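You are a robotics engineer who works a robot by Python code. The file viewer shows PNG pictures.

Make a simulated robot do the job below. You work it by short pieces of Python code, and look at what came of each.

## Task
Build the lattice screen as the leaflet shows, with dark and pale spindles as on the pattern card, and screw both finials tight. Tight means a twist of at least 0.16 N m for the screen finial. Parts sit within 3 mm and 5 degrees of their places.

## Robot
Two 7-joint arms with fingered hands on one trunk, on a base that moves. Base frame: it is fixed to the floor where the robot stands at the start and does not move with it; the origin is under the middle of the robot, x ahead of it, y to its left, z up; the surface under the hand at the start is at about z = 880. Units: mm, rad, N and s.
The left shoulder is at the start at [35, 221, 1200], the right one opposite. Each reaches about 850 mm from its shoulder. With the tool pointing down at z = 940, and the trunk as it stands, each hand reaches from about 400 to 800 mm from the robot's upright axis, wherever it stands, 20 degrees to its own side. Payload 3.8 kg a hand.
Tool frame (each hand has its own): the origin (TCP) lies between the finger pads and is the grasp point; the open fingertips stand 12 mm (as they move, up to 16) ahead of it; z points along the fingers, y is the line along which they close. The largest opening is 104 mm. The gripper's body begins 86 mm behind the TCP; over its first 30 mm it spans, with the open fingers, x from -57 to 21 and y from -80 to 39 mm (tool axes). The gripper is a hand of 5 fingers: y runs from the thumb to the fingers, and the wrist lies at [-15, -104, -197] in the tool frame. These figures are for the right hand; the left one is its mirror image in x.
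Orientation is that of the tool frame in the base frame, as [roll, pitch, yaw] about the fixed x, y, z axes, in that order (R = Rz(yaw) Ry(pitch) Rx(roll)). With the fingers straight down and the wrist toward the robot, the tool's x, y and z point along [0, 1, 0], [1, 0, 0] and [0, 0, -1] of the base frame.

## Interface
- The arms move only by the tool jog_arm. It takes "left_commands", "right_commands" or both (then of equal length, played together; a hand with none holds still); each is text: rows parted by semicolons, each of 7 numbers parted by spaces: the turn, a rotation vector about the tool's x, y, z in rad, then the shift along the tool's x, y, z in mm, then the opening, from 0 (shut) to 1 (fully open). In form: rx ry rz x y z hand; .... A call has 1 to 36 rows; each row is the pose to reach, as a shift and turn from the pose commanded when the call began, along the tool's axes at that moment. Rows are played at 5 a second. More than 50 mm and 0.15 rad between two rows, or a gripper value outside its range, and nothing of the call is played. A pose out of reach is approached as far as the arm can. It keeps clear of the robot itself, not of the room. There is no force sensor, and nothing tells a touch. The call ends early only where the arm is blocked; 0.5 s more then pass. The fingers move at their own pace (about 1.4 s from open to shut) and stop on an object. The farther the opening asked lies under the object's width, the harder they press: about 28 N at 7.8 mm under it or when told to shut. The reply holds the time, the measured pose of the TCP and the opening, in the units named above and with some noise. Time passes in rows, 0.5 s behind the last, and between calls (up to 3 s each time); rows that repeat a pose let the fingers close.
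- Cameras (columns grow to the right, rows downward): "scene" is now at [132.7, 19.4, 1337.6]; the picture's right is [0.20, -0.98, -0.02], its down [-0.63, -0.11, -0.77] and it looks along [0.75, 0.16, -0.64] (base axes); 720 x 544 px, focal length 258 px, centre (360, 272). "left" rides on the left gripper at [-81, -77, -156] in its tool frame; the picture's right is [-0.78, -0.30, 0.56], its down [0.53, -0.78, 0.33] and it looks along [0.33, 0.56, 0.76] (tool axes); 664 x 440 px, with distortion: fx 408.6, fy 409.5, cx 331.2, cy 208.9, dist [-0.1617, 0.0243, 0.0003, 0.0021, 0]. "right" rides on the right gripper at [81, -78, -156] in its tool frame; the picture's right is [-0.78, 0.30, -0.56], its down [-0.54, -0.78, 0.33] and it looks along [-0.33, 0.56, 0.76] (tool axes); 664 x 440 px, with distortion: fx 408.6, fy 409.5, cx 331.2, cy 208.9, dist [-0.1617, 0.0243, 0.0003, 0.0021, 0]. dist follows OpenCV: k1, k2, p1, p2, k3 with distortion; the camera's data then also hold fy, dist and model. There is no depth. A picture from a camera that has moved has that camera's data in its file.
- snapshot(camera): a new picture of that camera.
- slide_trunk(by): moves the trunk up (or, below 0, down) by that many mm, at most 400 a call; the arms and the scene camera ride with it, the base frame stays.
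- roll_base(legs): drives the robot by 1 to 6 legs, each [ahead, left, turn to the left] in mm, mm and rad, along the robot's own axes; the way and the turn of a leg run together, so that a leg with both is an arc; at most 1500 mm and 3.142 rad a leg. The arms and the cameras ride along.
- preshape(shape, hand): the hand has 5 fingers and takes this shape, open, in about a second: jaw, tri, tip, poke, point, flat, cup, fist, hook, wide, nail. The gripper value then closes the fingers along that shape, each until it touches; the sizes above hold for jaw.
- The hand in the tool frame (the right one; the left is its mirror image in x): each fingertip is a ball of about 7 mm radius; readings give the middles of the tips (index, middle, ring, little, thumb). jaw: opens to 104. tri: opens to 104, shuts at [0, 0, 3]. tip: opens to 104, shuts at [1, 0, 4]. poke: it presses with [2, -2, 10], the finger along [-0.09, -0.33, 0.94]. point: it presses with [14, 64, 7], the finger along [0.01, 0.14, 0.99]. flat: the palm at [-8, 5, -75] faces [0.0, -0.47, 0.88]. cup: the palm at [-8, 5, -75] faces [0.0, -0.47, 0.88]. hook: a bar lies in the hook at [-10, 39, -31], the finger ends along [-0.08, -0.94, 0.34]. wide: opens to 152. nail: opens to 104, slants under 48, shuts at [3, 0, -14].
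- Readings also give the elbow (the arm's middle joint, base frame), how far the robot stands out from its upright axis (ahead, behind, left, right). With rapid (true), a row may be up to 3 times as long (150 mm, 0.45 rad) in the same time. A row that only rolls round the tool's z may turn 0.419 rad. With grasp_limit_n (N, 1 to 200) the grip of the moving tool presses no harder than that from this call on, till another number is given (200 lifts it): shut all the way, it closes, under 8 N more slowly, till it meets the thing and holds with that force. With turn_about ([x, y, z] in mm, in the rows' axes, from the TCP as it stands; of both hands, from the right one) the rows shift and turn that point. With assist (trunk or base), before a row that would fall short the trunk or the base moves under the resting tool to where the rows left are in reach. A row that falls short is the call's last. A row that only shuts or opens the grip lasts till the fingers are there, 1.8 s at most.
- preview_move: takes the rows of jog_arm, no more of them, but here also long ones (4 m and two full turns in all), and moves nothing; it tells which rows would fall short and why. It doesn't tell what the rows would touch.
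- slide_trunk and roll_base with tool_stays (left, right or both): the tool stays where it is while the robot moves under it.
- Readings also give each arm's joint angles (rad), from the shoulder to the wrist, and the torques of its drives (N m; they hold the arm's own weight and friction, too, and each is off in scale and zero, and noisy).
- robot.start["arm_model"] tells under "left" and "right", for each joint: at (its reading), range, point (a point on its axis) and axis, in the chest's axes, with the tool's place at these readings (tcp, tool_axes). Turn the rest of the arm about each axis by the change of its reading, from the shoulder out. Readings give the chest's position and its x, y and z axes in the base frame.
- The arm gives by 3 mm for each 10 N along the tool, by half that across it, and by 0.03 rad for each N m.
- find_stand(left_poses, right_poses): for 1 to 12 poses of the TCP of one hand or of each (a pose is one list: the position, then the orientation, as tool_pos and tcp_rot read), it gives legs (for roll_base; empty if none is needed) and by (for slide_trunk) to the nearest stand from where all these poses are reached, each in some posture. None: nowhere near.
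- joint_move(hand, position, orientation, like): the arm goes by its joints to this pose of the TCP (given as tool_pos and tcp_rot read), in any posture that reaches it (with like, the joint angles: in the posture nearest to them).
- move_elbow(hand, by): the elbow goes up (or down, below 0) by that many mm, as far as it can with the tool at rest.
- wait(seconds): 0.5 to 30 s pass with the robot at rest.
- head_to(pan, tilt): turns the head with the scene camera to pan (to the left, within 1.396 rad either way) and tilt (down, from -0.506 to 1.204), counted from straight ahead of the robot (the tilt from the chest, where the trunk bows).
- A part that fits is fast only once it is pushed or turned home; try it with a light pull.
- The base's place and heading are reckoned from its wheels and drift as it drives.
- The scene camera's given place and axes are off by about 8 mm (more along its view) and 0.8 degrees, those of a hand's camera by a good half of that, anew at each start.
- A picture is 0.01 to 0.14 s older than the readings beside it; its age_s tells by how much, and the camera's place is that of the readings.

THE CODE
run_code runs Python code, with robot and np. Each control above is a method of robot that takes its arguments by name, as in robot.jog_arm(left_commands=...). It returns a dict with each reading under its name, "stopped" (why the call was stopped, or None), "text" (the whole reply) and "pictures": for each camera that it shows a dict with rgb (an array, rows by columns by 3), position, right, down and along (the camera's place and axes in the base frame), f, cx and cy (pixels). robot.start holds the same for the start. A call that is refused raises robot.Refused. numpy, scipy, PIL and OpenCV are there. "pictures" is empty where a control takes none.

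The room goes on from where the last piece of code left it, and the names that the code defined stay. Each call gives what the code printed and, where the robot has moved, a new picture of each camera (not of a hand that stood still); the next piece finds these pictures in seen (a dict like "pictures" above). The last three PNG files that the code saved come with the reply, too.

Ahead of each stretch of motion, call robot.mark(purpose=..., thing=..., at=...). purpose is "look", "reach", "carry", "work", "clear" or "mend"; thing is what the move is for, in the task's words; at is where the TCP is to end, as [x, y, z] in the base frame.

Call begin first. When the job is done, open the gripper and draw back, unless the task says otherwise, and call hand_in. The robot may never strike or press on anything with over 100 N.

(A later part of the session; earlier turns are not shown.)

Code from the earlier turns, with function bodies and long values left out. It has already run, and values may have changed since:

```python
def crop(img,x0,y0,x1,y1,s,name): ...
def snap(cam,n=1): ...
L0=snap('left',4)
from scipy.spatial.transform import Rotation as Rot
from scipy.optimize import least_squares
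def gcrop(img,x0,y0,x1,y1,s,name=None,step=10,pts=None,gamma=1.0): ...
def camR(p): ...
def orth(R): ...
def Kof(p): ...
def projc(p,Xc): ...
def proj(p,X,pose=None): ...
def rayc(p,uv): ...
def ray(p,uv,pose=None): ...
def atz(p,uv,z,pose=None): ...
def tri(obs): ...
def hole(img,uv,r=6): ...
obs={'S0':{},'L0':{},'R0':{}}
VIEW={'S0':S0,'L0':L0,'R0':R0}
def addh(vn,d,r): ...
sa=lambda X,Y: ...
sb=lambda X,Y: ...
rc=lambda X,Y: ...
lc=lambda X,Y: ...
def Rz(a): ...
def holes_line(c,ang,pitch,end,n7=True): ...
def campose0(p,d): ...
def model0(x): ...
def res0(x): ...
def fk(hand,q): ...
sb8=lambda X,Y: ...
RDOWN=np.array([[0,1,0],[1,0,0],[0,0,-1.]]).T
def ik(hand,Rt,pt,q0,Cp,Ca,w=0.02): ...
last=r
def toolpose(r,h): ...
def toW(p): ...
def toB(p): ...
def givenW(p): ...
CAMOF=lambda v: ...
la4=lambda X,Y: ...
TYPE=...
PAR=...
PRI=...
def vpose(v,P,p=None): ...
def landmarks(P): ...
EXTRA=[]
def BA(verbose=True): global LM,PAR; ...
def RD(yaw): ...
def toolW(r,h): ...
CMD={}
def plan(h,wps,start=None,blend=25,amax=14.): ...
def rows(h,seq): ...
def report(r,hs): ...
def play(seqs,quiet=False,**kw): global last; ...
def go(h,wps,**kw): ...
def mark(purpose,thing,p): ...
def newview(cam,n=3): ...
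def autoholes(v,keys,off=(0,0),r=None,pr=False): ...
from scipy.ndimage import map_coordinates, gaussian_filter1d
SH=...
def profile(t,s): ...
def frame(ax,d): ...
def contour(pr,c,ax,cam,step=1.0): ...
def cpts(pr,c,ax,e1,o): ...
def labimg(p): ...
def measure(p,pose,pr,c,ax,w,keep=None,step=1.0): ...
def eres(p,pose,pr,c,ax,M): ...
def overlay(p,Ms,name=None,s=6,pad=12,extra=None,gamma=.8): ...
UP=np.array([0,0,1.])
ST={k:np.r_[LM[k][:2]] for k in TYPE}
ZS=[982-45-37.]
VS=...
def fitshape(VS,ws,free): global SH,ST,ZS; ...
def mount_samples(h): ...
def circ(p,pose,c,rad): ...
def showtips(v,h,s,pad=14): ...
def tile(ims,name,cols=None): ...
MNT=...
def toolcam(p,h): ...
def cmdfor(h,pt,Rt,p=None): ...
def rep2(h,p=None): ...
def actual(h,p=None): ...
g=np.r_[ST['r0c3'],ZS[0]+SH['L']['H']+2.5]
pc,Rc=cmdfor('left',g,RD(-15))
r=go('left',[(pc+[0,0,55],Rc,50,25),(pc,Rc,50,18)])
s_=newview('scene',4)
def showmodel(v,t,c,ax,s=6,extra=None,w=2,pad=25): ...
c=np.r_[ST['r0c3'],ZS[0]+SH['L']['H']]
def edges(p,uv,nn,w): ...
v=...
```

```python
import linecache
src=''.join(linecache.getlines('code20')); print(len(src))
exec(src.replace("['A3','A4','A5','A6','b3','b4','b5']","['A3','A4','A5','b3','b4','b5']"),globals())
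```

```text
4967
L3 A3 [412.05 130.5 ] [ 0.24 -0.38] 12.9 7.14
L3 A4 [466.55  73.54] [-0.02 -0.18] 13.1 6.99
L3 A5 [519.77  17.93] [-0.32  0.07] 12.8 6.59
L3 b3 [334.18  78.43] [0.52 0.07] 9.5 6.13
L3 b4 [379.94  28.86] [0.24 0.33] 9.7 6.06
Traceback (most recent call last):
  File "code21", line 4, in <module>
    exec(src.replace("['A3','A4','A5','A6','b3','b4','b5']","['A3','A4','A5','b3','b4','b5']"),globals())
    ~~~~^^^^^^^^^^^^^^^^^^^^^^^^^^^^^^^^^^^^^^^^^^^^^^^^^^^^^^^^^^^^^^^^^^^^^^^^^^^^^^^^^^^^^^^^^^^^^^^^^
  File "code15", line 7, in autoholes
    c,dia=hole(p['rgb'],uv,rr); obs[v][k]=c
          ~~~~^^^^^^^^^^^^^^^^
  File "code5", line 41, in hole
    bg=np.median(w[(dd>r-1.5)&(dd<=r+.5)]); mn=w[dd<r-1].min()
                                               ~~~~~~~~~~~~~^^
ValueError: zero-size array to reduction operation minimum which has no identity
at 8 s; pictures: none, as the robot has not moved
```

```python
exec(src.replace("['A3','A4','A5','A6','b3','b4','b5']","['A2','A3','A4','A5','b2','b3','b4']"),globals())
```

```text
L3 A2 [358.73 186.29] [ 0.62 -0.63] 12.2 7.0
L3 A3 [412.05 130.5 ] [ 0.24 -0.38] 12.9 7.14
L3 A4 [466.55  73.54] [-0.02 -0.18] 13.1 6.99
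L3 A5 [519.77  17.93] [-0.32  0.07] 12.8 6.59
L3 b2 [289.9  127.53] [ 0.63 -0.09] 9.1 6.05
L3 b3 [334.18  78.43] [0.52 0.07] 9.5 6.13
L3 b4 [379.94  28.86] [0.24 0.33] 9.7 6.06
cost 249.8 4153 {'L': {'a': 16.94, 'c': 18.5, 'rn': 5.78, 'zn': 26.9, 'rc': 8.9, 'H': 34.59, 'hb': 1.74, 'rp': 3.13, 'lp': 9.01, 'ch': 1.0}, 'S': {'a': 14.96, 'zb': 17.42, 'hb': 0.37, 'rn': 6.82, 'zn': 11.06, 'rc': 8.93, 'H': 25.67, 'rp': 3.13, 'lp': 9.01, 'ch': 1.0}}
mS [0.94 0.15 0.27] [-1.39 -7.47 -3.31] sd [0.13 0.19 0.17] [1.65 2.04 1.92]
mL [-0.    0.28 -0.13] [-0.62 -2.42  2.4 ] sd [0.14 0.11 0.17] [1.57 1.34 1.78]
mR [ 0.04 -0.08  0.13] [ 0.14  6.81 -0.68] sd [0.16 0.14 0.18] [1.75 1.7  1.85]
odo [-1.01  2.28 -0.  ] sd [0.92 1.09 0.  ] 
pe [43.94 39.95] sd [0.16 0.15] 
z [ 912.55  922.52 1184.22  905.08  959.96] sd [2.58 2.57 2.19 2.6  1.  ] 
A [574.98 -14.69  -1.58] sd [1.29 1.27 0.  ] -90.28
B [ 496.13 -227.11   -3.15] sd [1.57 1.57 0.  ] -180.39
C [ 553.1  -285.91   -3.16] sd [1.77 1.78 0.  ] -181.16
b [645.04  -8.1   -1.58] sd [1.42 1.4  0.  ] -90.3
S0 rms 0.42 dv [-0.01  0.04  0.03] [-0.14 -0.33 -0.43]
L0 rms 0.3 dv [ 0.05 -0.    0.05] [ 0.22 -0.12  0.64]
R0 rms 0.43 dv [-0.02 -0.06  0.01] [-0.15  0.3  -0.03]
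S1 rms 0.35 dv [ 0.07 -0.03 -0.01] [0.1  0.14 0.34]
L1 rms 0.3 dv [ 0.03  0.06 -0.06] [-0.55 -0.3  -0.1 ]
R1 rms 0.43 dv [0.03 0.04 0.02] [ 0.16  0.31 -0.05]
L2 rms 0.37 dv [-0.   -0.04 -0.04] [ 0.58 -0.37  0.08]
L3 rms 0.38 dv [-0.08  0.05  0.02] [-0.31  0.54 -0.35]
23.027259588241577
at 8 s; pictures: a.png
```

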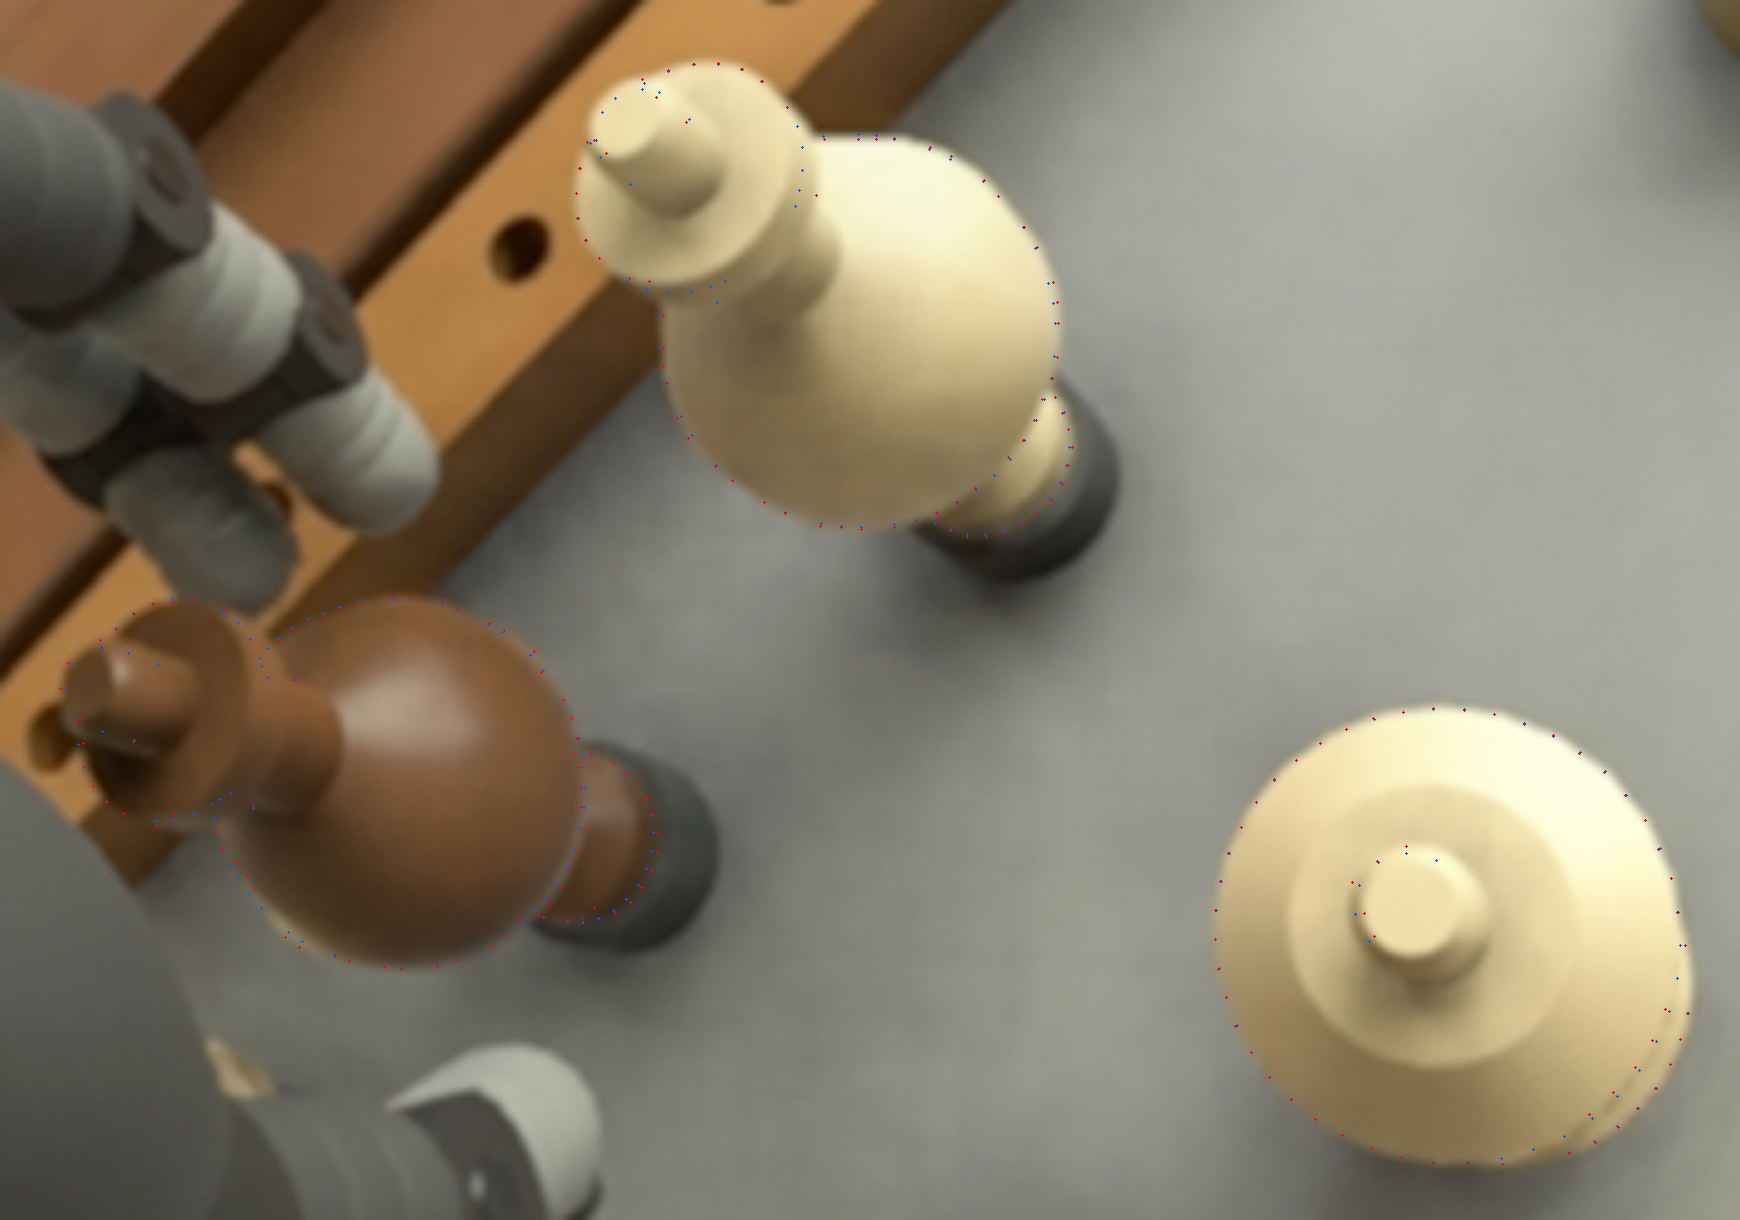

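```python
def camInTool(h,P=None):
    P=P or PAR; R,t=MNT[h]; d=P['m'+h[0].upper()]
    return R@Rot.from_rotvec(d[:3]).as_matrix(), t+R@d[3:]
def toolOf(pose,h,P=None):
    Rm,tm=camInTool(h,P); R=pose[0]@Rm.T; return R,pose[1]-R@tm
def fittip(p,uv0,r0,a0,a1):
    c=np.array(uv0,float); r=r0
    for w in (3,2,1.5):
        a=np.radians(np.linspace(a0,a1,30)); nn=np.c_[np.cos(a),np.sin(a)]; uv=c+r*nn
        off,g=edges(p,uv,nn,w); m=uv+nn*off[:,None]; k=g>.7
        s=least_squares(lambda x:np.r_[np.linalg.norm(m[k]-x[:2],axis=1)-x[2],(x[2]-r0)*2],np.r_[c,r],loss='cauchy',f_scale=.3); c,r=s.x[:2],s.x[2]
    return c,r,m[k]
for v in('L2','L3'):
    R,t=toolOf(vpose(v,PAR),'left'); Rr,tr=toolW(VIEW[v]['read'],'left'); Rc,tc=VIEW[v]['cmd']['left']; Rg,tg=actual('left',VIEW[v])
    print(v,'vision',t,np.degrees(Rot.from_matrix(R@RD(-15).T).as_rotvec()))
    for n,(a,b) in dict(read=(Rr,tr),cmd=(Rc,tc),given=(Rg,tg)).items(): print('  ',n,b-t,np.degrees(Rot.from_matrix(a@R.T).as_rotvec()))
c=np.r_[PAR['r0c3'],PAR['z'][3]+SH['L']['H']]; print('ball in tool',(c-t)@R)
p=VIEW['L3']; cp=camInTool('left'); Ms=[]
for T,rad,a0,a1 in (([-9.3,32.1,3.7],6.2,-40,130),([9.4,32.1,3.5],6.2,-40,70),([0,-32.6,3.2],7.5,-130,10)):
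    uv=proj(p,np.array(T,float),cp)[0]; dist=np.linalg.norm(T-cp[1]); c_,r_,m=fittip(p,uv,rad*409/dist,a0,a1); print(uv,c_,c_-uv,r_*dist/409)
    Ms.append(dict(uv=circ(p,cp,np.array(T,float),rad),m=m))
overlay(p,Ms,'a.png',7)
```

```text
L2 vision [ 519.68   67.71 1029.88] [ 0.06  0.07 -0.15]
   read [-0.69  0.42  0.32] [ 0.14  0.03 -0.05]
   cmd [0.37 1.25 0.12] [-0.06 -0.07  0.15]
   given [-0.04  0.57  0.2 ] [ 0.    0.04 -0.05]
L3 vision [520.63  66.59 942.87] [ 0.26 -0.26  0.35]
   read [-0.5   1.43 -0.37] [ 0.03  0.03 -0.03]
   cmd [ 0.42  1.89 -0.41] [-0.32  0.15 -0.15]
   given [ 0.65 -0.61 -0.14] [-0.02 -0.09 -0.01]
ball in tool [ 0.8  -0.45  3.21]
[330.91 225.95] [328.31 230.2 ] [-2.59  4.24] 6.6941676997202135
[302.41 244.7 ] [302.59 247.07] [0.19 2.38] 6.222161703084358
[358.45 358.09] [356.49 363.51] [-1.95  5.42] 7.940349408534002
at 8 s; pictures: a.png
```

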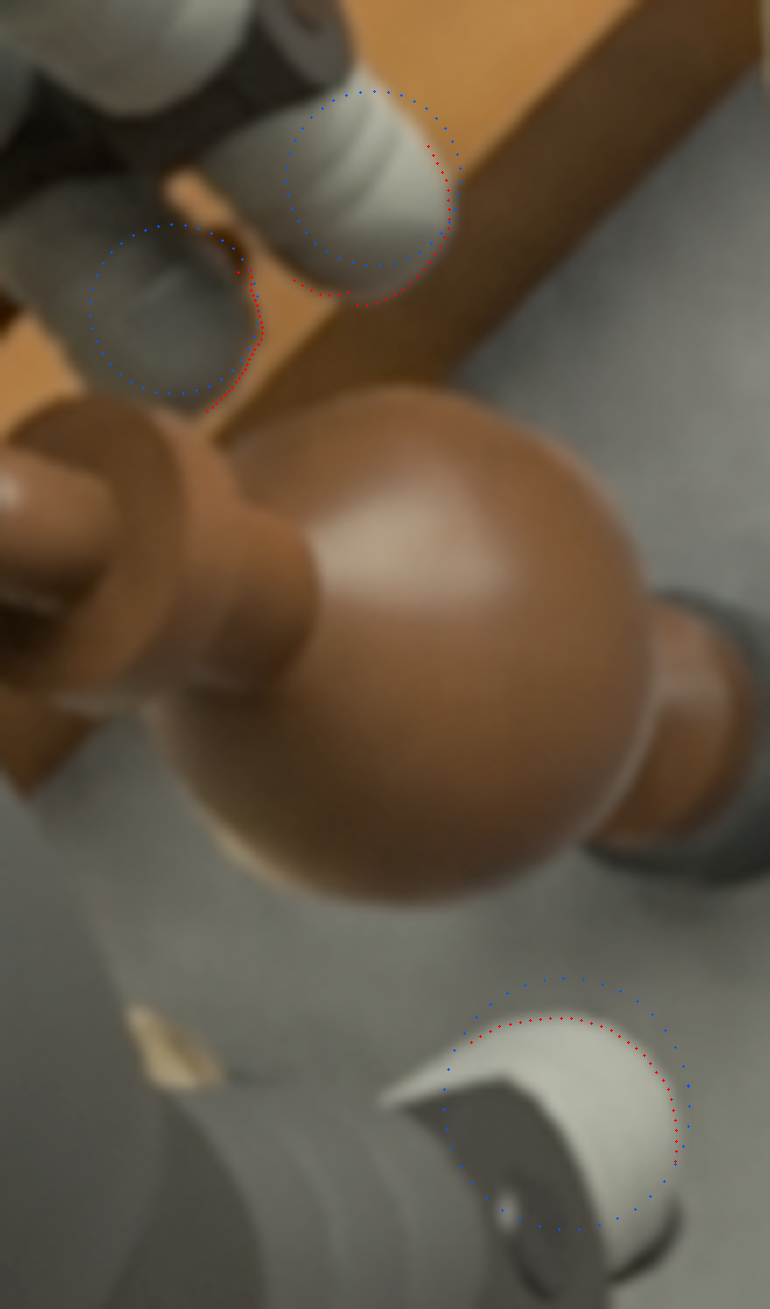

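```python
TIPOBS=[('left',[-9.3,32.1,3.7],[328.31,230.2]),('left',[9.4,32.1,3.5],[302.59,247.07]),('left',[0,-32.6,3.2],[356.49,363.51])]
p=VIEW['R2']; cp=camInTool('right'); Ms=[]
for T,rad,a0,a1 in (([9.4,58.3,3.2],6.3,70,230),([-9.3,59.2,3.9],6.3,50,200),([0,-59.4,2],7.8,130,250)):
    uv=proj(p,np.array(T,float),cp)[0]; dist=np.linalg.norm(T-cp[1]); c_,r_,m=fittip(p,uv+[3,3],rad*409/dist,a0,a1); print(uv,c_,c_-uv,r_*dist/409)
    Ms.append(dict(uv=circ(p,cp,np.array(T,float),rad),m=m)); TIPOBS.append(('right',T,list(c_)))
overlay(p,Ms,'a.png',4)
def tipres(P): return np.concatenate([(proj(L0,np.array(T,float),camInTool(h,P))[0]-uv)/1.6 for h,T,uv in TIPOBS])
EXTRA[:]=[tipres]
BA(); print(tipres(PAR)*1.6)
R,t=toolOf(vpose('L3',PAR),'left'); c=np.r_[PAR['r0c3'],PAR['z'][3]+SH['L']['H']]; print('ball in tool',(c-t)@R, 'tool',t)
```

```text
[345.66 169.76] [350.91 176.43] [5.25 6.67] 6.6088885275099845
[370.99 188.02] [375.28 194.66] [4.29 6.65] 6.729555849342946
[284.09 395.94] [290.86 409.89] [ 6.77 13.95] 9.109097553655145
cost 258.6 4165 {'L': {'a': 16.87, 'c': 18.43, 'rn': 5.77, 'zn': 26.89, 'rc': 8.87, 'H': 34.45, 'hb': 1.74, 'rp': 3.11, 'lp': 9.0, 'ch': 1.0}, 'S': {'a': 14.9, 'zb': 17.36, 'hb': 0.37, 'rn': 6.81, 'zn': 11.06, 'rc': 8.93, 'H': 25.57, 'rp': 3.11, 'lp': 9.0, 'ch': 1.0}}
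mS [0.94 0.01 0.16] [-0.15 -7.76  1.09] sd [0.13 0.16 0.15] [1.34 1.21 1.28]
mL [-0.08  0.25 -0.27] [-0.08 -3.73  5.44] sd [0.12 0.11 0.13] [0.53 0.59 1.13]
mR [ 0.19 -0.17  0.03] [-2.03  3.66  2.71] sd [0.14 0.13 0.15] [0.6  0.65 1.  ]
odo [-1.37  2.49 -0.  ] sd [0.86 1.06 0.  ] 
pe [43.75 39.77] sd [0.14 0.13] 
z [ 911.72  921.63 1182.28  904.25  959.96] sd [1.76 1.74 1.16 1.79 1.  ] 
A [576.75 -13.93  -1.57] sd [0.92 0.67 0.  ] -90.1
B [ 498.89 -225.68   -3.15] sd [1.02 0.95 0.  ] -180.21
C [ 555.8  -284.07   -3.16] sd [1.2  1.12 0.  ] -180.98
b [646.5   -7.15  -1.57] sd [1.09 0.75 0.  ] -90.12
S0 rms 0.42 dv [-0.    0.02  0.02] [-0.29 -0.48 -0.19]
L0 rms 0.3 dv [-0.   -0.03  0.04] [0.17 0.1  1.14]
R0 rms 0.44 dv [-0.07 -0.03 -0.05] [ 0.18  0.83 -0.1 ]
S1 rms 0.35 dv [ 0.07 -0.02 -0.01] [0.28 0.27 0.22]
L1 rms 0.3 dv [-0.02  0.05 -0.06] [-0.05 -0.15  0.01]
R1 rms 0.44 dv [-0.05  0.07 -0.03] [ 0.92  1.5  -0.07]
L2 rms 0.37 dv [-0.04 -0.07 -0.04] [-0.11  0.23  0.04]
L3 rms 0.38 dv [-0.11  0.02  0.02] [-1.19  1.06 -0.65]
[ 1.7  -1.83 -1.49  0.14  1.01 -0.33 -0.25 -0.31  0.91 -0.13 -1.84 -1.6 ]
ball in tool [0.47 1.58 4.76] tool [520.5   67.64 943.46]
at 8 s; pictures: a.png
```

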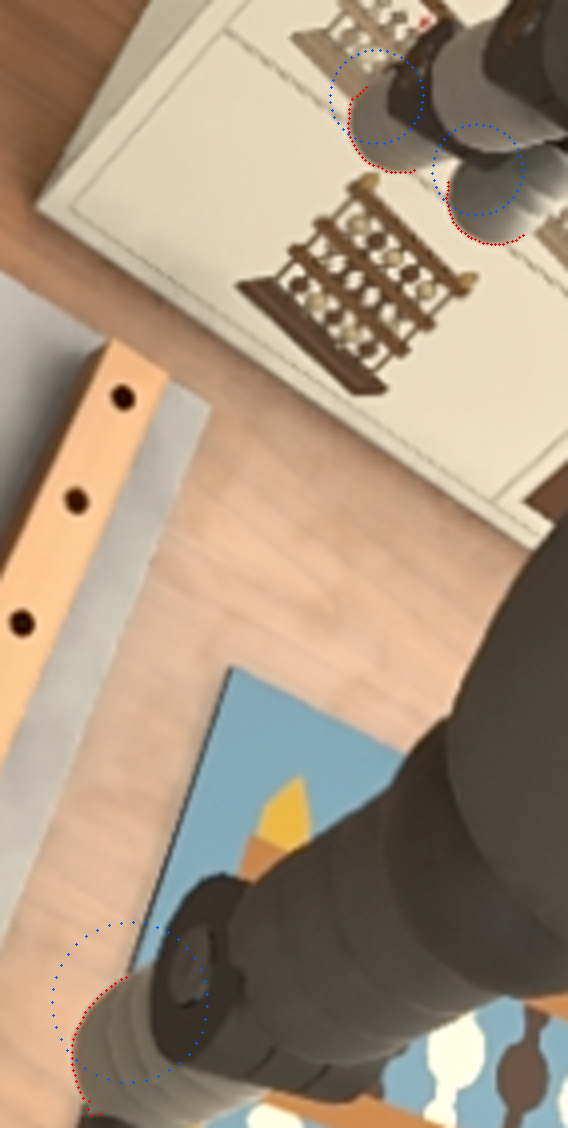

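```python
Rc,tc=CMD['left']; pn=tc+Rc@np.array([0.5,1.6,2.2])
r=play({'left':[(pn,Rc,46/104),(pn,Rc,42/104),(pn,Rc,0)]},grasp_limit_n=20)
print(r['left_fingertips'],r['clock'],r['left_joint torques'])
def capsule_keep(h,read,pose_cam_tool=None):
    T=np.array(read[h+'_fingertips'],float); cp=camInTool(h); sx=-1 if h=='left' else 1
    caps=[(T[0],T[0]+[0,9,-22],7.5),(T[1],T[1]+[0,9,-22],7.5),(T[4],T[4]+[0,-8,-25],9.),(T[4]+[0,-8,-25],np.array([0,-38,-60.]),12.5),(np.array([0,-38,-60.]),np.array([0,-38,-85.]),19.)]
    C=np.concatenate([np.linspace(a,b,10) for a,b,_ in caps]); Rr=np.concatenate([[r_]*10 for _,_,r_ in caps])
    def keep(Xt):
        d=Xt-cp[1]; Ln=np.linalg.norm(d,axis=1); d=d/Ln[:,None]; q=C-cp[1]; s=d@q.T
        dist=np.sqrt(np.maximum((q**2).sum(1)[None]-s**2,0))
        return ~((dist<Rr[None])&(s<Ln[:,None]+3)).any(1)
    return keep
def axis_of(a,b): 
    v=np.array([a,b,-1.]); return v/np.linalg.norm(v)
def inhand(v,h,t,c0,ab0=(0,0),zsig=.5,ws=(4,2.5,1.5,1.2),zmin=-99,asig=.1):
    """pose of the held spindle in the tool frame: centre, and the tilt of its upward axis"""
    p=VIEW[v]; cp=camInTool(h); pr=profile(t,SH[t]); kp=capsule_keep(h,p['read']); x=np.r_[c0,ab0,0.]; x0=x.copy()
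    for w in ws:
        M=measure(p,cp,pr,x[:3],axis_of(*x[3:5]),w,lambda X,uv,z:kp(X)&(z>zmin),.7)
        def f(x):
            e=eres(p,cp,pr,x[:3],axis_of(*x[3:5]),M)+x[5]*M['w']; sc=.35*max(1,w/1.5)
            return np.r_[np.sign(e)*np.sqrt(np.log1p((e/sc)**2))*.5,(x[2]-x0[2])/zsig,(x[:2]-x0[:2])/4,(x[3:5]-x0[3:5])/asig,x[5]/.2]
        s=least_squares(f,x); x=s.x
    e=eres(p,cp,pr,x[:3],axis_of(*x[3:5]),M); sd=np.sqrt(np.diag(np.linalg.inv(s.jac.T@s.jac)))
    ax=axis_of(*x[3:5]); tip=x[:3]-ax*(SH[t]['H']+SH[t]['lp'])
    print(v,'in hand c',x[:3],'tilt deg',np.degrees(x[3:5]),'peg tip',tip,'infl',x[5].round(2),'med',np.median(abs(e)).round(2),'n',len(e),'sd',sd[:3],np.degrees(sd[3:5]))
    return dict(c=x[:3],ab=x[3:5],ax=ax,tip=tip,M=M,t=t)
v=newview('left')
ih=inhand(v,'left','L',[0,0,2.5],zsig=5,zmin=-34.6)
overlay(VIEW[v],[ih['M']],'a.png',7,pad=30)
autoholes(v,['A2','A3','A4','A5','b2','b3','b4'],pr=True)
```

```text
left at [522.36  68.56 940.  ] err [-0.36  0.   -0.26] rot [ 0.37 -0.07  0.12] w 28.1 q [ 1.12  0.69 -1.14  1.91  0.72 -1.32  0.85]
[[-8.3, 22.3, 3.2], [9.2, 22.1, 2.7], [24.2, -6.6, -61.7], [35.7, -8.5, -66.4], [-0.9, -18.3, 2.3]] 9.9 [14.71, 0.69, 8.3, 1.86, -0.5, 0.66, -0.06]
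L4 in hand c [-0.55  1.14  1.64] tilt deg [1.16 2.19] peg tip [-1.42 -0.52 45.05] infl 0.02 med 0.19 n 163 sd [0.49 0.47 0.93] [0.25 0.26]
L4 A2 [358.81 186.2 ] [1.96 0.95] 12.2 6.97
L4 A3 [412.79 129.63] [1.97 1.01] 13.1 7.18
L4 A4 [467.81  72.05] [2.   1.06] 13.2 7.01
L4 A5 [521.59  15.84] [2.15 1.  ] 12.9 6.6
L4 b2 [289.23 126.82] [1.73 0.62] 9.1 6.03
L4 b3 [333.85  77.2 ] [1.75 0.67] 9.5 6.1
L4 b4 [380.22  27.11] [1.92 0.73] 9.7 6.02
at 10 s; pictures: scene, left, a.png
```

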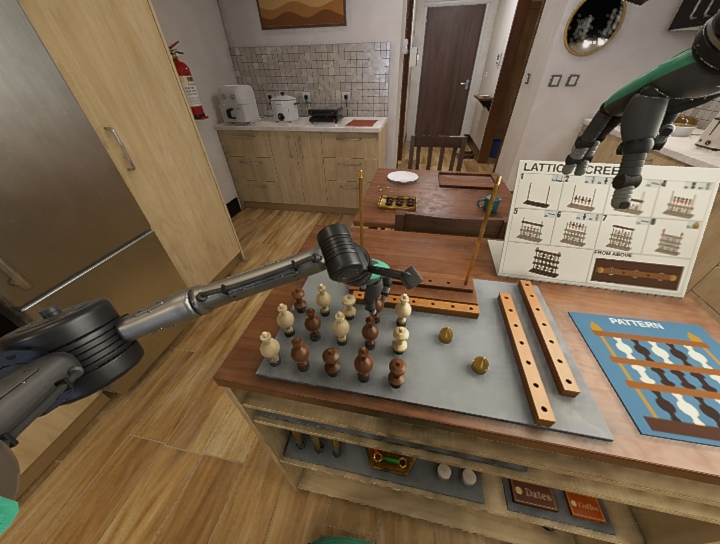

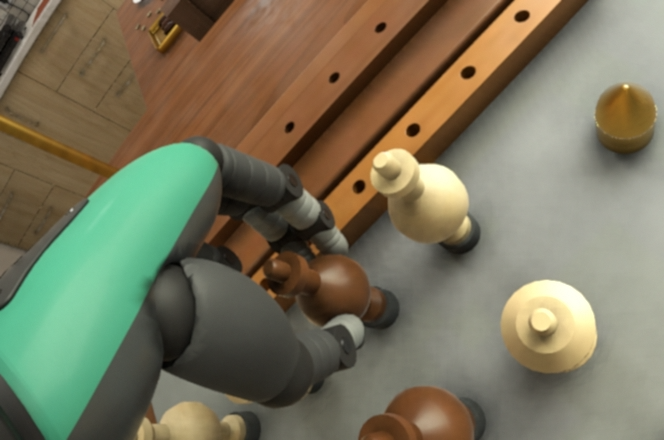

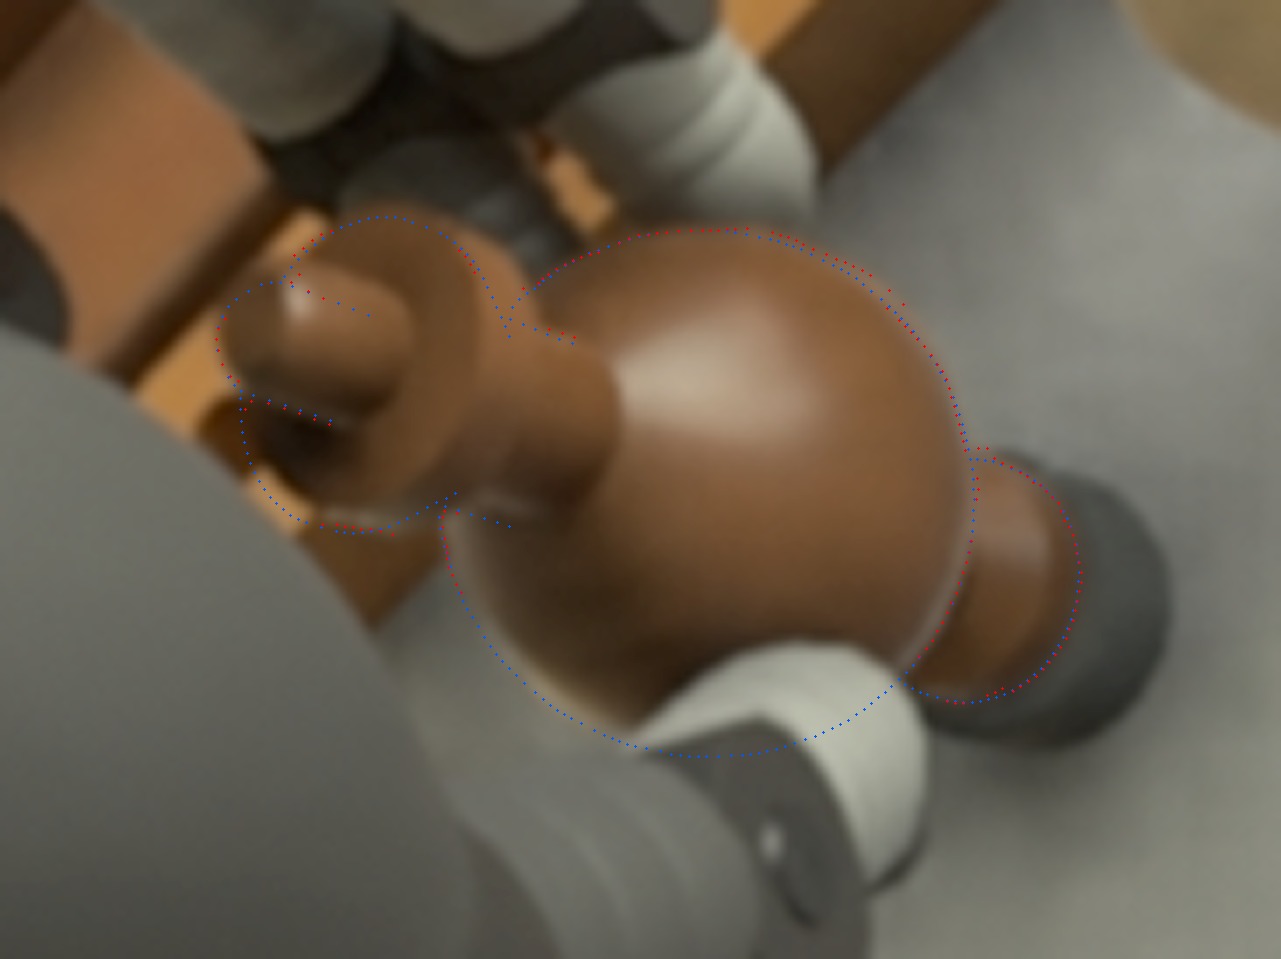

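```python
def localize(v,stand=(),holes=None,ws=(4,2,1.5),sig=None,pr=True):
    p=VIEW[v]; o=obs.get(v,{}) if holes is None else holes; d=PAR.get('v'+v,np.zeros(6)).copy(); sig=VSIG if sig is None else sig
    def pose(d): 
        Q=dict(PAR); Q['v'+v]=d; return vpose(v,Q)
    for w in ((0,)+tuple(ws) if stand else (0,)):
        Ms=[]
        if w:
            for k in stand:
                t=TYPE[k][1]; H=SH[t]['H']; c=np.r_[PAR[k],PAR['z'][3]+H]; prf=profile(t,SH[t])
                Ms.append((prf,c,measure(p,pose(d),prf,c,UP,w,lambda X,uv,z:z>-H-.1,1.5)))
        def f(d):
            ps=pose(d); r=[d/sig]
            if o: r.append(((proj(p,np.array([LM[k] for k in o]),ps)-np.array(list(o.values())))/.15).ravel())
            for prf,c,M in Ms:
                e=eres(p,ps,prf,c,UP,M); r.append(np.sign(e)*np.sqrt(np.log1p((e/.4)**2))*.5)
            return np.concatenate(r)
        s=least_squares(f,d,x_scale=sig,loss='soft_l1',f_scale=3); d=s.x
    PAR['v'+v]=d; PRI['v'+v]=(np.zeros(6),VSIG); h=CAMOF(v); R,t=toolOf(pose(d),h); Rc,tc=p['cmd'][h]
    if pr: print(v,'tool',t,'-cmd',t-tc,'rot-cmd',np.degrees(Rot.from_matrix(R@Rc.T).as_rotvec()),'dv',np.degrees(d[:3]),d[3:],'rms',np.sqrt((s.fun**2).mean()).round(2))
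    return R,t
R,t=localize('L4',['r0c4','r1c4'])
c=np.r_[PAR['r0c3'],PAR['z'][3]+SH['L']['H']]; zc=((c-t)@R); print('standing ball in tool',zc)
ih=inhand('L4','left','L',zc,zsig=.2,zmin=-34.6); ZIN=ih['c'][2]
print('peg tip W',R@ih['tip']+t,'socket',PAR['r0c3'])
Rc,tc=CMD['left']; hole_=LM['b5']
hov=hole_+[0,0,5]-RD(-15)@ih['tip']
mark('carry','dark long spindle',hole_-[0,0,9]-RD(-15)@ih['tip'])
r=go('left',[(tc+[0,0,14],None,None,7),(tc+[0,0,52],None,None,25),([565,40,995],None,None,35),([618,-78,992],RD(-15),None,35),(hov+[0,0,12],None,None,25),(hov,None,None,10)])
v=newview('left'); s_=newview('scene',4)
ih=inhand(v,'left','L',ih['c'],ih['ab'],zsig=.3)
overlay(VIEW[v],[ih['M']],'a.png',7,pad=40)
gcrop(VIEW[s_]['rgb'],410,230,490,320,10,'b.png',gamma=.7)
```

```text
L4 tool [522.2   68.01 941.26] -cmd [-0.53 -0.54  1.  ] rot-cmd [ 0.35 -0.15  0.17] dv [-0.06 -0.12 -0.06] [-0.53 -0.77  0.01] rms 0.36
standing ball in tool [-0.31  0.04  2.56]
L4 in hand c [-0.09  1.65  2.53] tilt deg [1.35 2.58] peg tip [-1.11 -0.31 45.92] infl 0.1 med 0.19 n 162 sd [0.12 0.12 0.2 ] [0.2 0.2]
peg tip W [521.83  67.25 895.34] socket [522.17  67.72]
left at [645.33 -93.58 974.1 ] err [-1.58  0.08  1.56] rot [0.02 0.09 0.31] w 26.9 q [ 1.39 -0.03 -1.17  0.94  0.72 -1.21  0.67]
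L5 in hand c [-0.41  1.77  2.59] tilt deg [0.16 2.73] peg tip [-0.53 -0.3  45.99] infl -0.11 med 0.2 n 169 sd [0.17 0.17 0.29] [0.23 0.19]
at 13 s; pictures: scene, left, a.png, b.png
```

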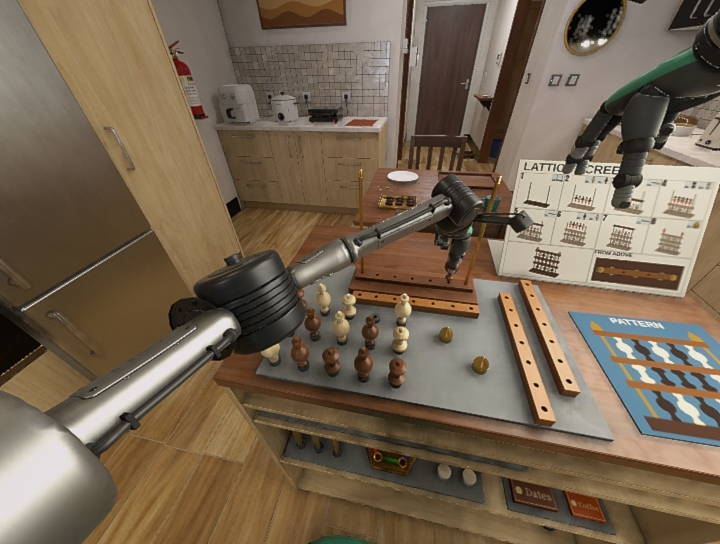

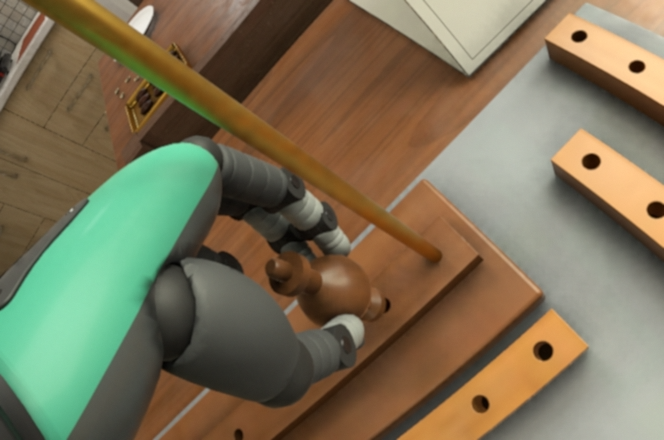

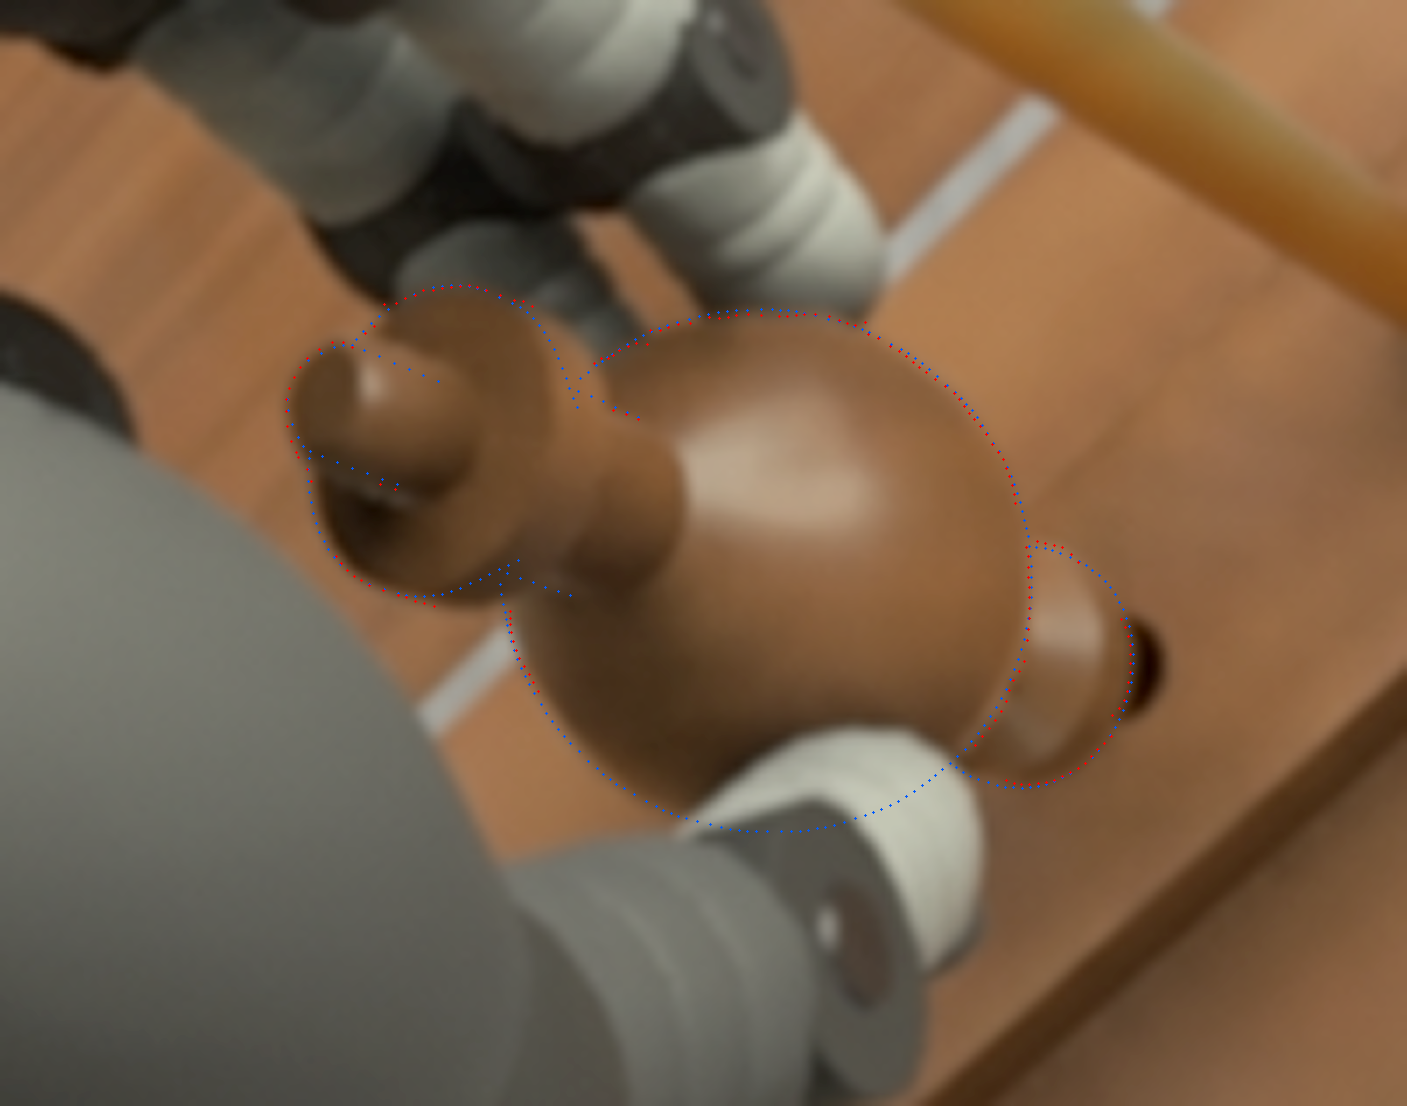

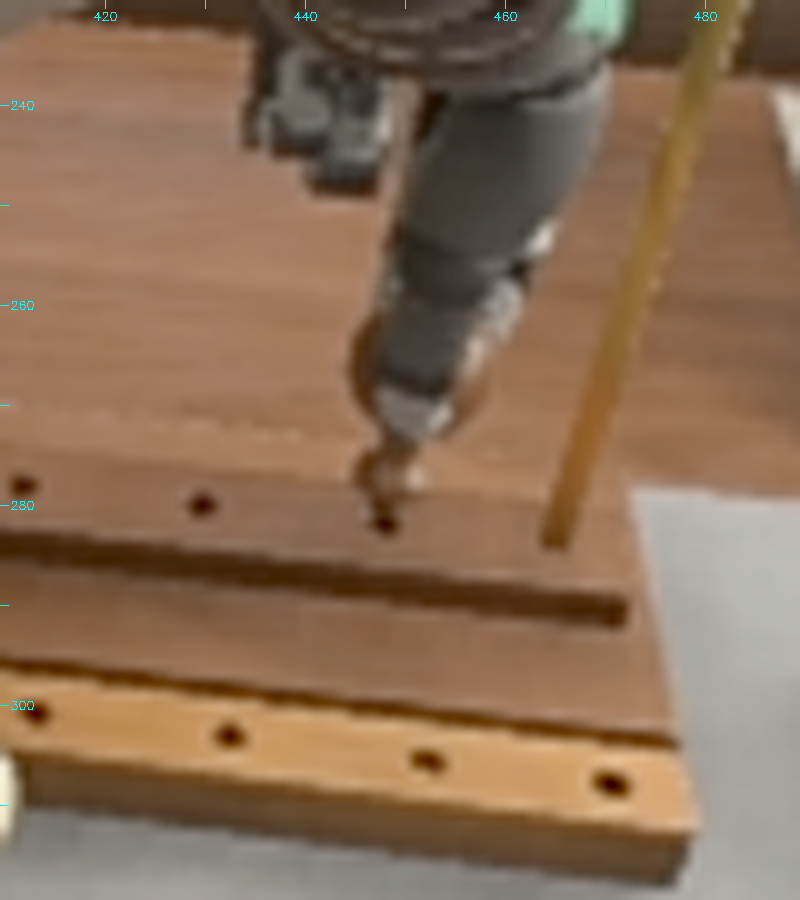

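```python
def rim(p,pose,X,rad=4.0,ws=(3,2,1.5),start=None,ax=UP,fixr=1.0):
    a=np.linspace(0,2*np.pi,40,endpoint=False); e1,e2=frame(ax,np.array([1,.01,0.])); U=np.outer(np.cos(a),e1)+np.outer(np.sin(a),e2)
    c0=proj(p,X,pose)[0]; x=np.r_[(0,0) if start is None else start-c0,rad]
    for w in ws:
        uv=proj(p,X+x[2]*U,pose)+x[:2]; tg=np.roll(uv,-1,0)-np.roll(uv,1,0); nn=np.c_[tg[:,1],-tg[:,0]]; nn/=np.linalg.norm(nn,axis=1,keepdims=True); nn*=np.sign(((uv-uv.mean(0))*nn).sum(1))[:,None]
        off,g=edges(p,uv,nn,w); m=uv+nn*off[:,None]; wt=np.minimum(g/4,1)
        f=lambda x:np.r_[((proj(p,X+x[2]*U,pose)+x[:2]-m)*nn).sum(1)*wt,(x[2]-rad)*fixr]
        s=least_squares(f,x,loss='cauchy',f_scale=.3); x=s.x
    return c0+x[:2],x[2],np.median(abs(s.fun)),dict(uv=uv,m=m[g>0])
def autoholes(v,keys,pr=False,store=True):
    p=VIEW[v]; obs.setdefault(v,{}); pose=vpose(v,PAR); Ms=[]
    for k in keys:
        uv=proj(p,LM[k],pose)[0]; dist=np.linalg.norm(LM[k]-pose[1]); rp=4*p['f']/dist
        if not(rp+3<uv[0]<p['rgb'].shape[1]-rp-4 and rp+3<uv[1]<p['rgb'].shape[0]-rp-4): print('out',k); continue
        c,dia=hole(p['rgb'],uv,int(round(rp+4)))
        if v[0]!='S': c,rad,e,M=rim(p,pose,LM[k],start=c,ws=(2,1.5)); Ms.append(M)
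        else: rad=e=0
        obs[v][k]=c
        if pr: print(v,k,c,c-uv,'dia',round(2*rad,2),'e',round(e,2))
    return Ms
old={v:dict(obs[v]) for v in obs}
for v in ('L0','L1','L2','L3','L4','R0','R1'):
    ks=[k for k in obs[v] if k[0] in 'ABCb']; autoholes(v,ks,pr=v in('L3','R1'))
    print(v,np.mean([obs[v][k]-old[v][k] for k in ks],0))
Ms=autoholes('L5',['A5','A6','B0','B1','C0','C1'],pr=True)
overlay(VIEW['L5'],Ms,'a.png',4)
VS['L4']=['r0c4','r1c4']; remeasure(['L2','L3','L4'],1.5); BA()
```

```text
L0 [0.02 0.03]
L1 [ 0.01 -0.01]
L2 [-0.08  0.06]
L3 A3 [411.88 130.41] [-0.21 -0.08] dia 8.8 e 0.07
L3 A4 [466.49  73.42] [-0.07 -0.12] dia 8.87 e 0.1
L3 A5 [519.74  17.81] [-0.04 -0.1 ] dia 8.92 e 0.06
L3 b3 [333.75  79.04] [-0.4   0.58] dia 7.88 e 0.16
L3 b4 [379.85  28.86] [-0.14  0.06] dia 8.73 e 0.08
L3 A2 [357.87 186.22] [-0.77 -0.16] dia 8.15 e 0.21
L3 b2 [289.59 128.27] [-0.34  0.68] dia 7.84 e 0.2
L3 [-0.28  0.13]
L4 [-0.24  0.06]
R0 [ 0.02 -0.02]
R1 A3 [ 35.81 194.71] [-0.03 -0.04] dia 8.8 e 0.07
R1 A4 [ 71.45 217.21] [-0.    0.09] dia 8.75 e 0.08
R1 A5 [107.39 238.78] [ 0.08 -0.07] dia 8.8 e 0.07
R1 A6 [139.72 257.91] [0.07 0.05] dia 9.57 e 0.04
R1 B0 [224.55 258.78] [ 0.02 -0.  ] dia 9.34 e 0.08
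R1 B1 [210.08 287.72] [ 0.08 -0.05] dia 8.66 e 0.03
R1 B2 [192.96 322.07] [-0.03 -0.08] dia 8.79 e 0.08
R1 B3 [175.1  359.06] [ 0.05 -0.06] dia 9.0 e 0.04
R1 B4 [156.42 398.44] [ 0.05 -0.02] dia 8.77 e 0.06
R1 C0 [282.22 245.  ] [-0.08  0.04] dia 9.4 e 0.05
R1 C1 [270.63 270.75] [-0.05  0.01] dia 8.99 e 0.03
R1 C2 [257.04 301.33] [ 0.06 -0.07] dia 8.71 e 0.04
R1 C3 [242.26 334.52] [-0.01  0.01] dia 8.86 e 0.02
R1 C4 [226.69 370.12] [0.09 0.08] dia 8.75 e 0.03
R1 C5 [210.12 407.82] [ 0.03 -0.03] dia 8.73 e 0.05
out b1
R1 b2 [ 37.11 117.46] [-0.01 -0.12] dia 8.76 e 0.05
R1 b3 [ 70.03 139.36] [-0.04 -0.14] dia 8.65 e 0.06
R1 b4 [103.52 161.22] [-0.06 -0.11] dia 8.65 e 0.05
R1 b5 [137.15 182.86] [-0.02  0.07] dia 8.72 e 0.06
R1 [ 0.01 -0.03]
L5 A5 [479.98 403.51] [-0.54 -2.94] dia 8.84 e 0.1
L5 A6 [542.61 350.42] [-0.26 -3.25] dia 9.47 e 0.07
L5 B0 [590.71 161.05] [-0.12 -3.62] dia 9.57 e 0.04
out B1
L5 C0 [578.73  35.9 ] [-0.14 -3.2 ] dia 9.56 e 0.05
L5 C1 [636.48  66.2 ] [-0.12 -3.32] dia 8.93 e 0.03
cost 403.8 4319 {'L': {'a': 16.87, 'c': 18.44, 'rn': 5.77, 'zn': 26.89, 'rc': 8.87, 'H': 34.45, 'hb': 1.73, 'rp': 3.11, 'lp': 8.99, 'ch': 1.0}, 'S': {'a': 14.9, 'zb': 17.36, 'hb': 0.37, 'rn': 6.81, 'zn': 11.06, 'rc': 8.93, 'H': 25.57, 'rp': 3.11, 'lp': 8.99, 'ch': 1.0}}
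mS [0.94 0.01 0.16] [-0.15 -7.76  1.09] sd [0.13 0.16 0.15] [1.29 1.12 1.25]
mL [-0.08  0.25 -0.27] [-0.07 -3.73  5.44] sd [0.11 0.1  0.12] [0.51 0.55 1.09]
mR [ 0.19 -0.17  0.03] [-2.03  3.66  2.71] sd [0.14 0.12 0.14] [0.59 0.64 0.98]
odo [-1.37  2.49 -0.  ] sd [0.84 1.04 0.  ] 
pe [43.76 39.78] sd [0.11 0.11] 
z [ 911.74  921.63 1182.28  904.25  959.96] sd [1.42 1.41 1.04 1.45 1.  ] 
A [576.76 -13.93  -1.57] sd [0.8 0.6 0. ] -90.1
B [ 498.9  -225.69   -3.15] sd [0.91 0.74 0.  ] -180.21
C [ 555.81 -284.08   -3.16] sd [1.05 0.86 0.  ] -180.99
b [646.5   -7.14  -1.57] sd [0.92 0.67 0.  ] -90.12
S0 rms 0.42 dv [-0.    0.02  0.02] [-0.29 -0.48 -0.19]
L0 rms 0.34 dv [-0.   -0.03  0.04] [0.16 0.1  1.15]
R0 rms 0.47 dv [-0.07 -0.03 -0.05] [ 0.18  0.83 -0.09]
S1 rms 0.35 dv [ 0.07 -0.02 -0.01] [0.28 0.27 0.22]
L1 rms 0.3 dv [-0.02  0.05 -0.06] [-0.06 -0.15  0.02]
R1 rms 0.52 dv [-0.05  0.07 -0.03] [ 0.92  1.5  -0.07]
L2 rms 0.54 dv [-0.04 -0.07 -0.04] [-0.11  0.23  0.04]
L3 rms 0.76 dv [-0.11  0.02  0.03] [-1.18  1.06 -0.66]
L4 rms 0.78 dv [-0.06 -0.12 -0.06] [-0.52 -0.77  0.01]
L5 rms 4.14 dv [-0.19  0.    0.03] [ 0.02  1.26 -0.01]
at 13 s; pictures: a.png
```

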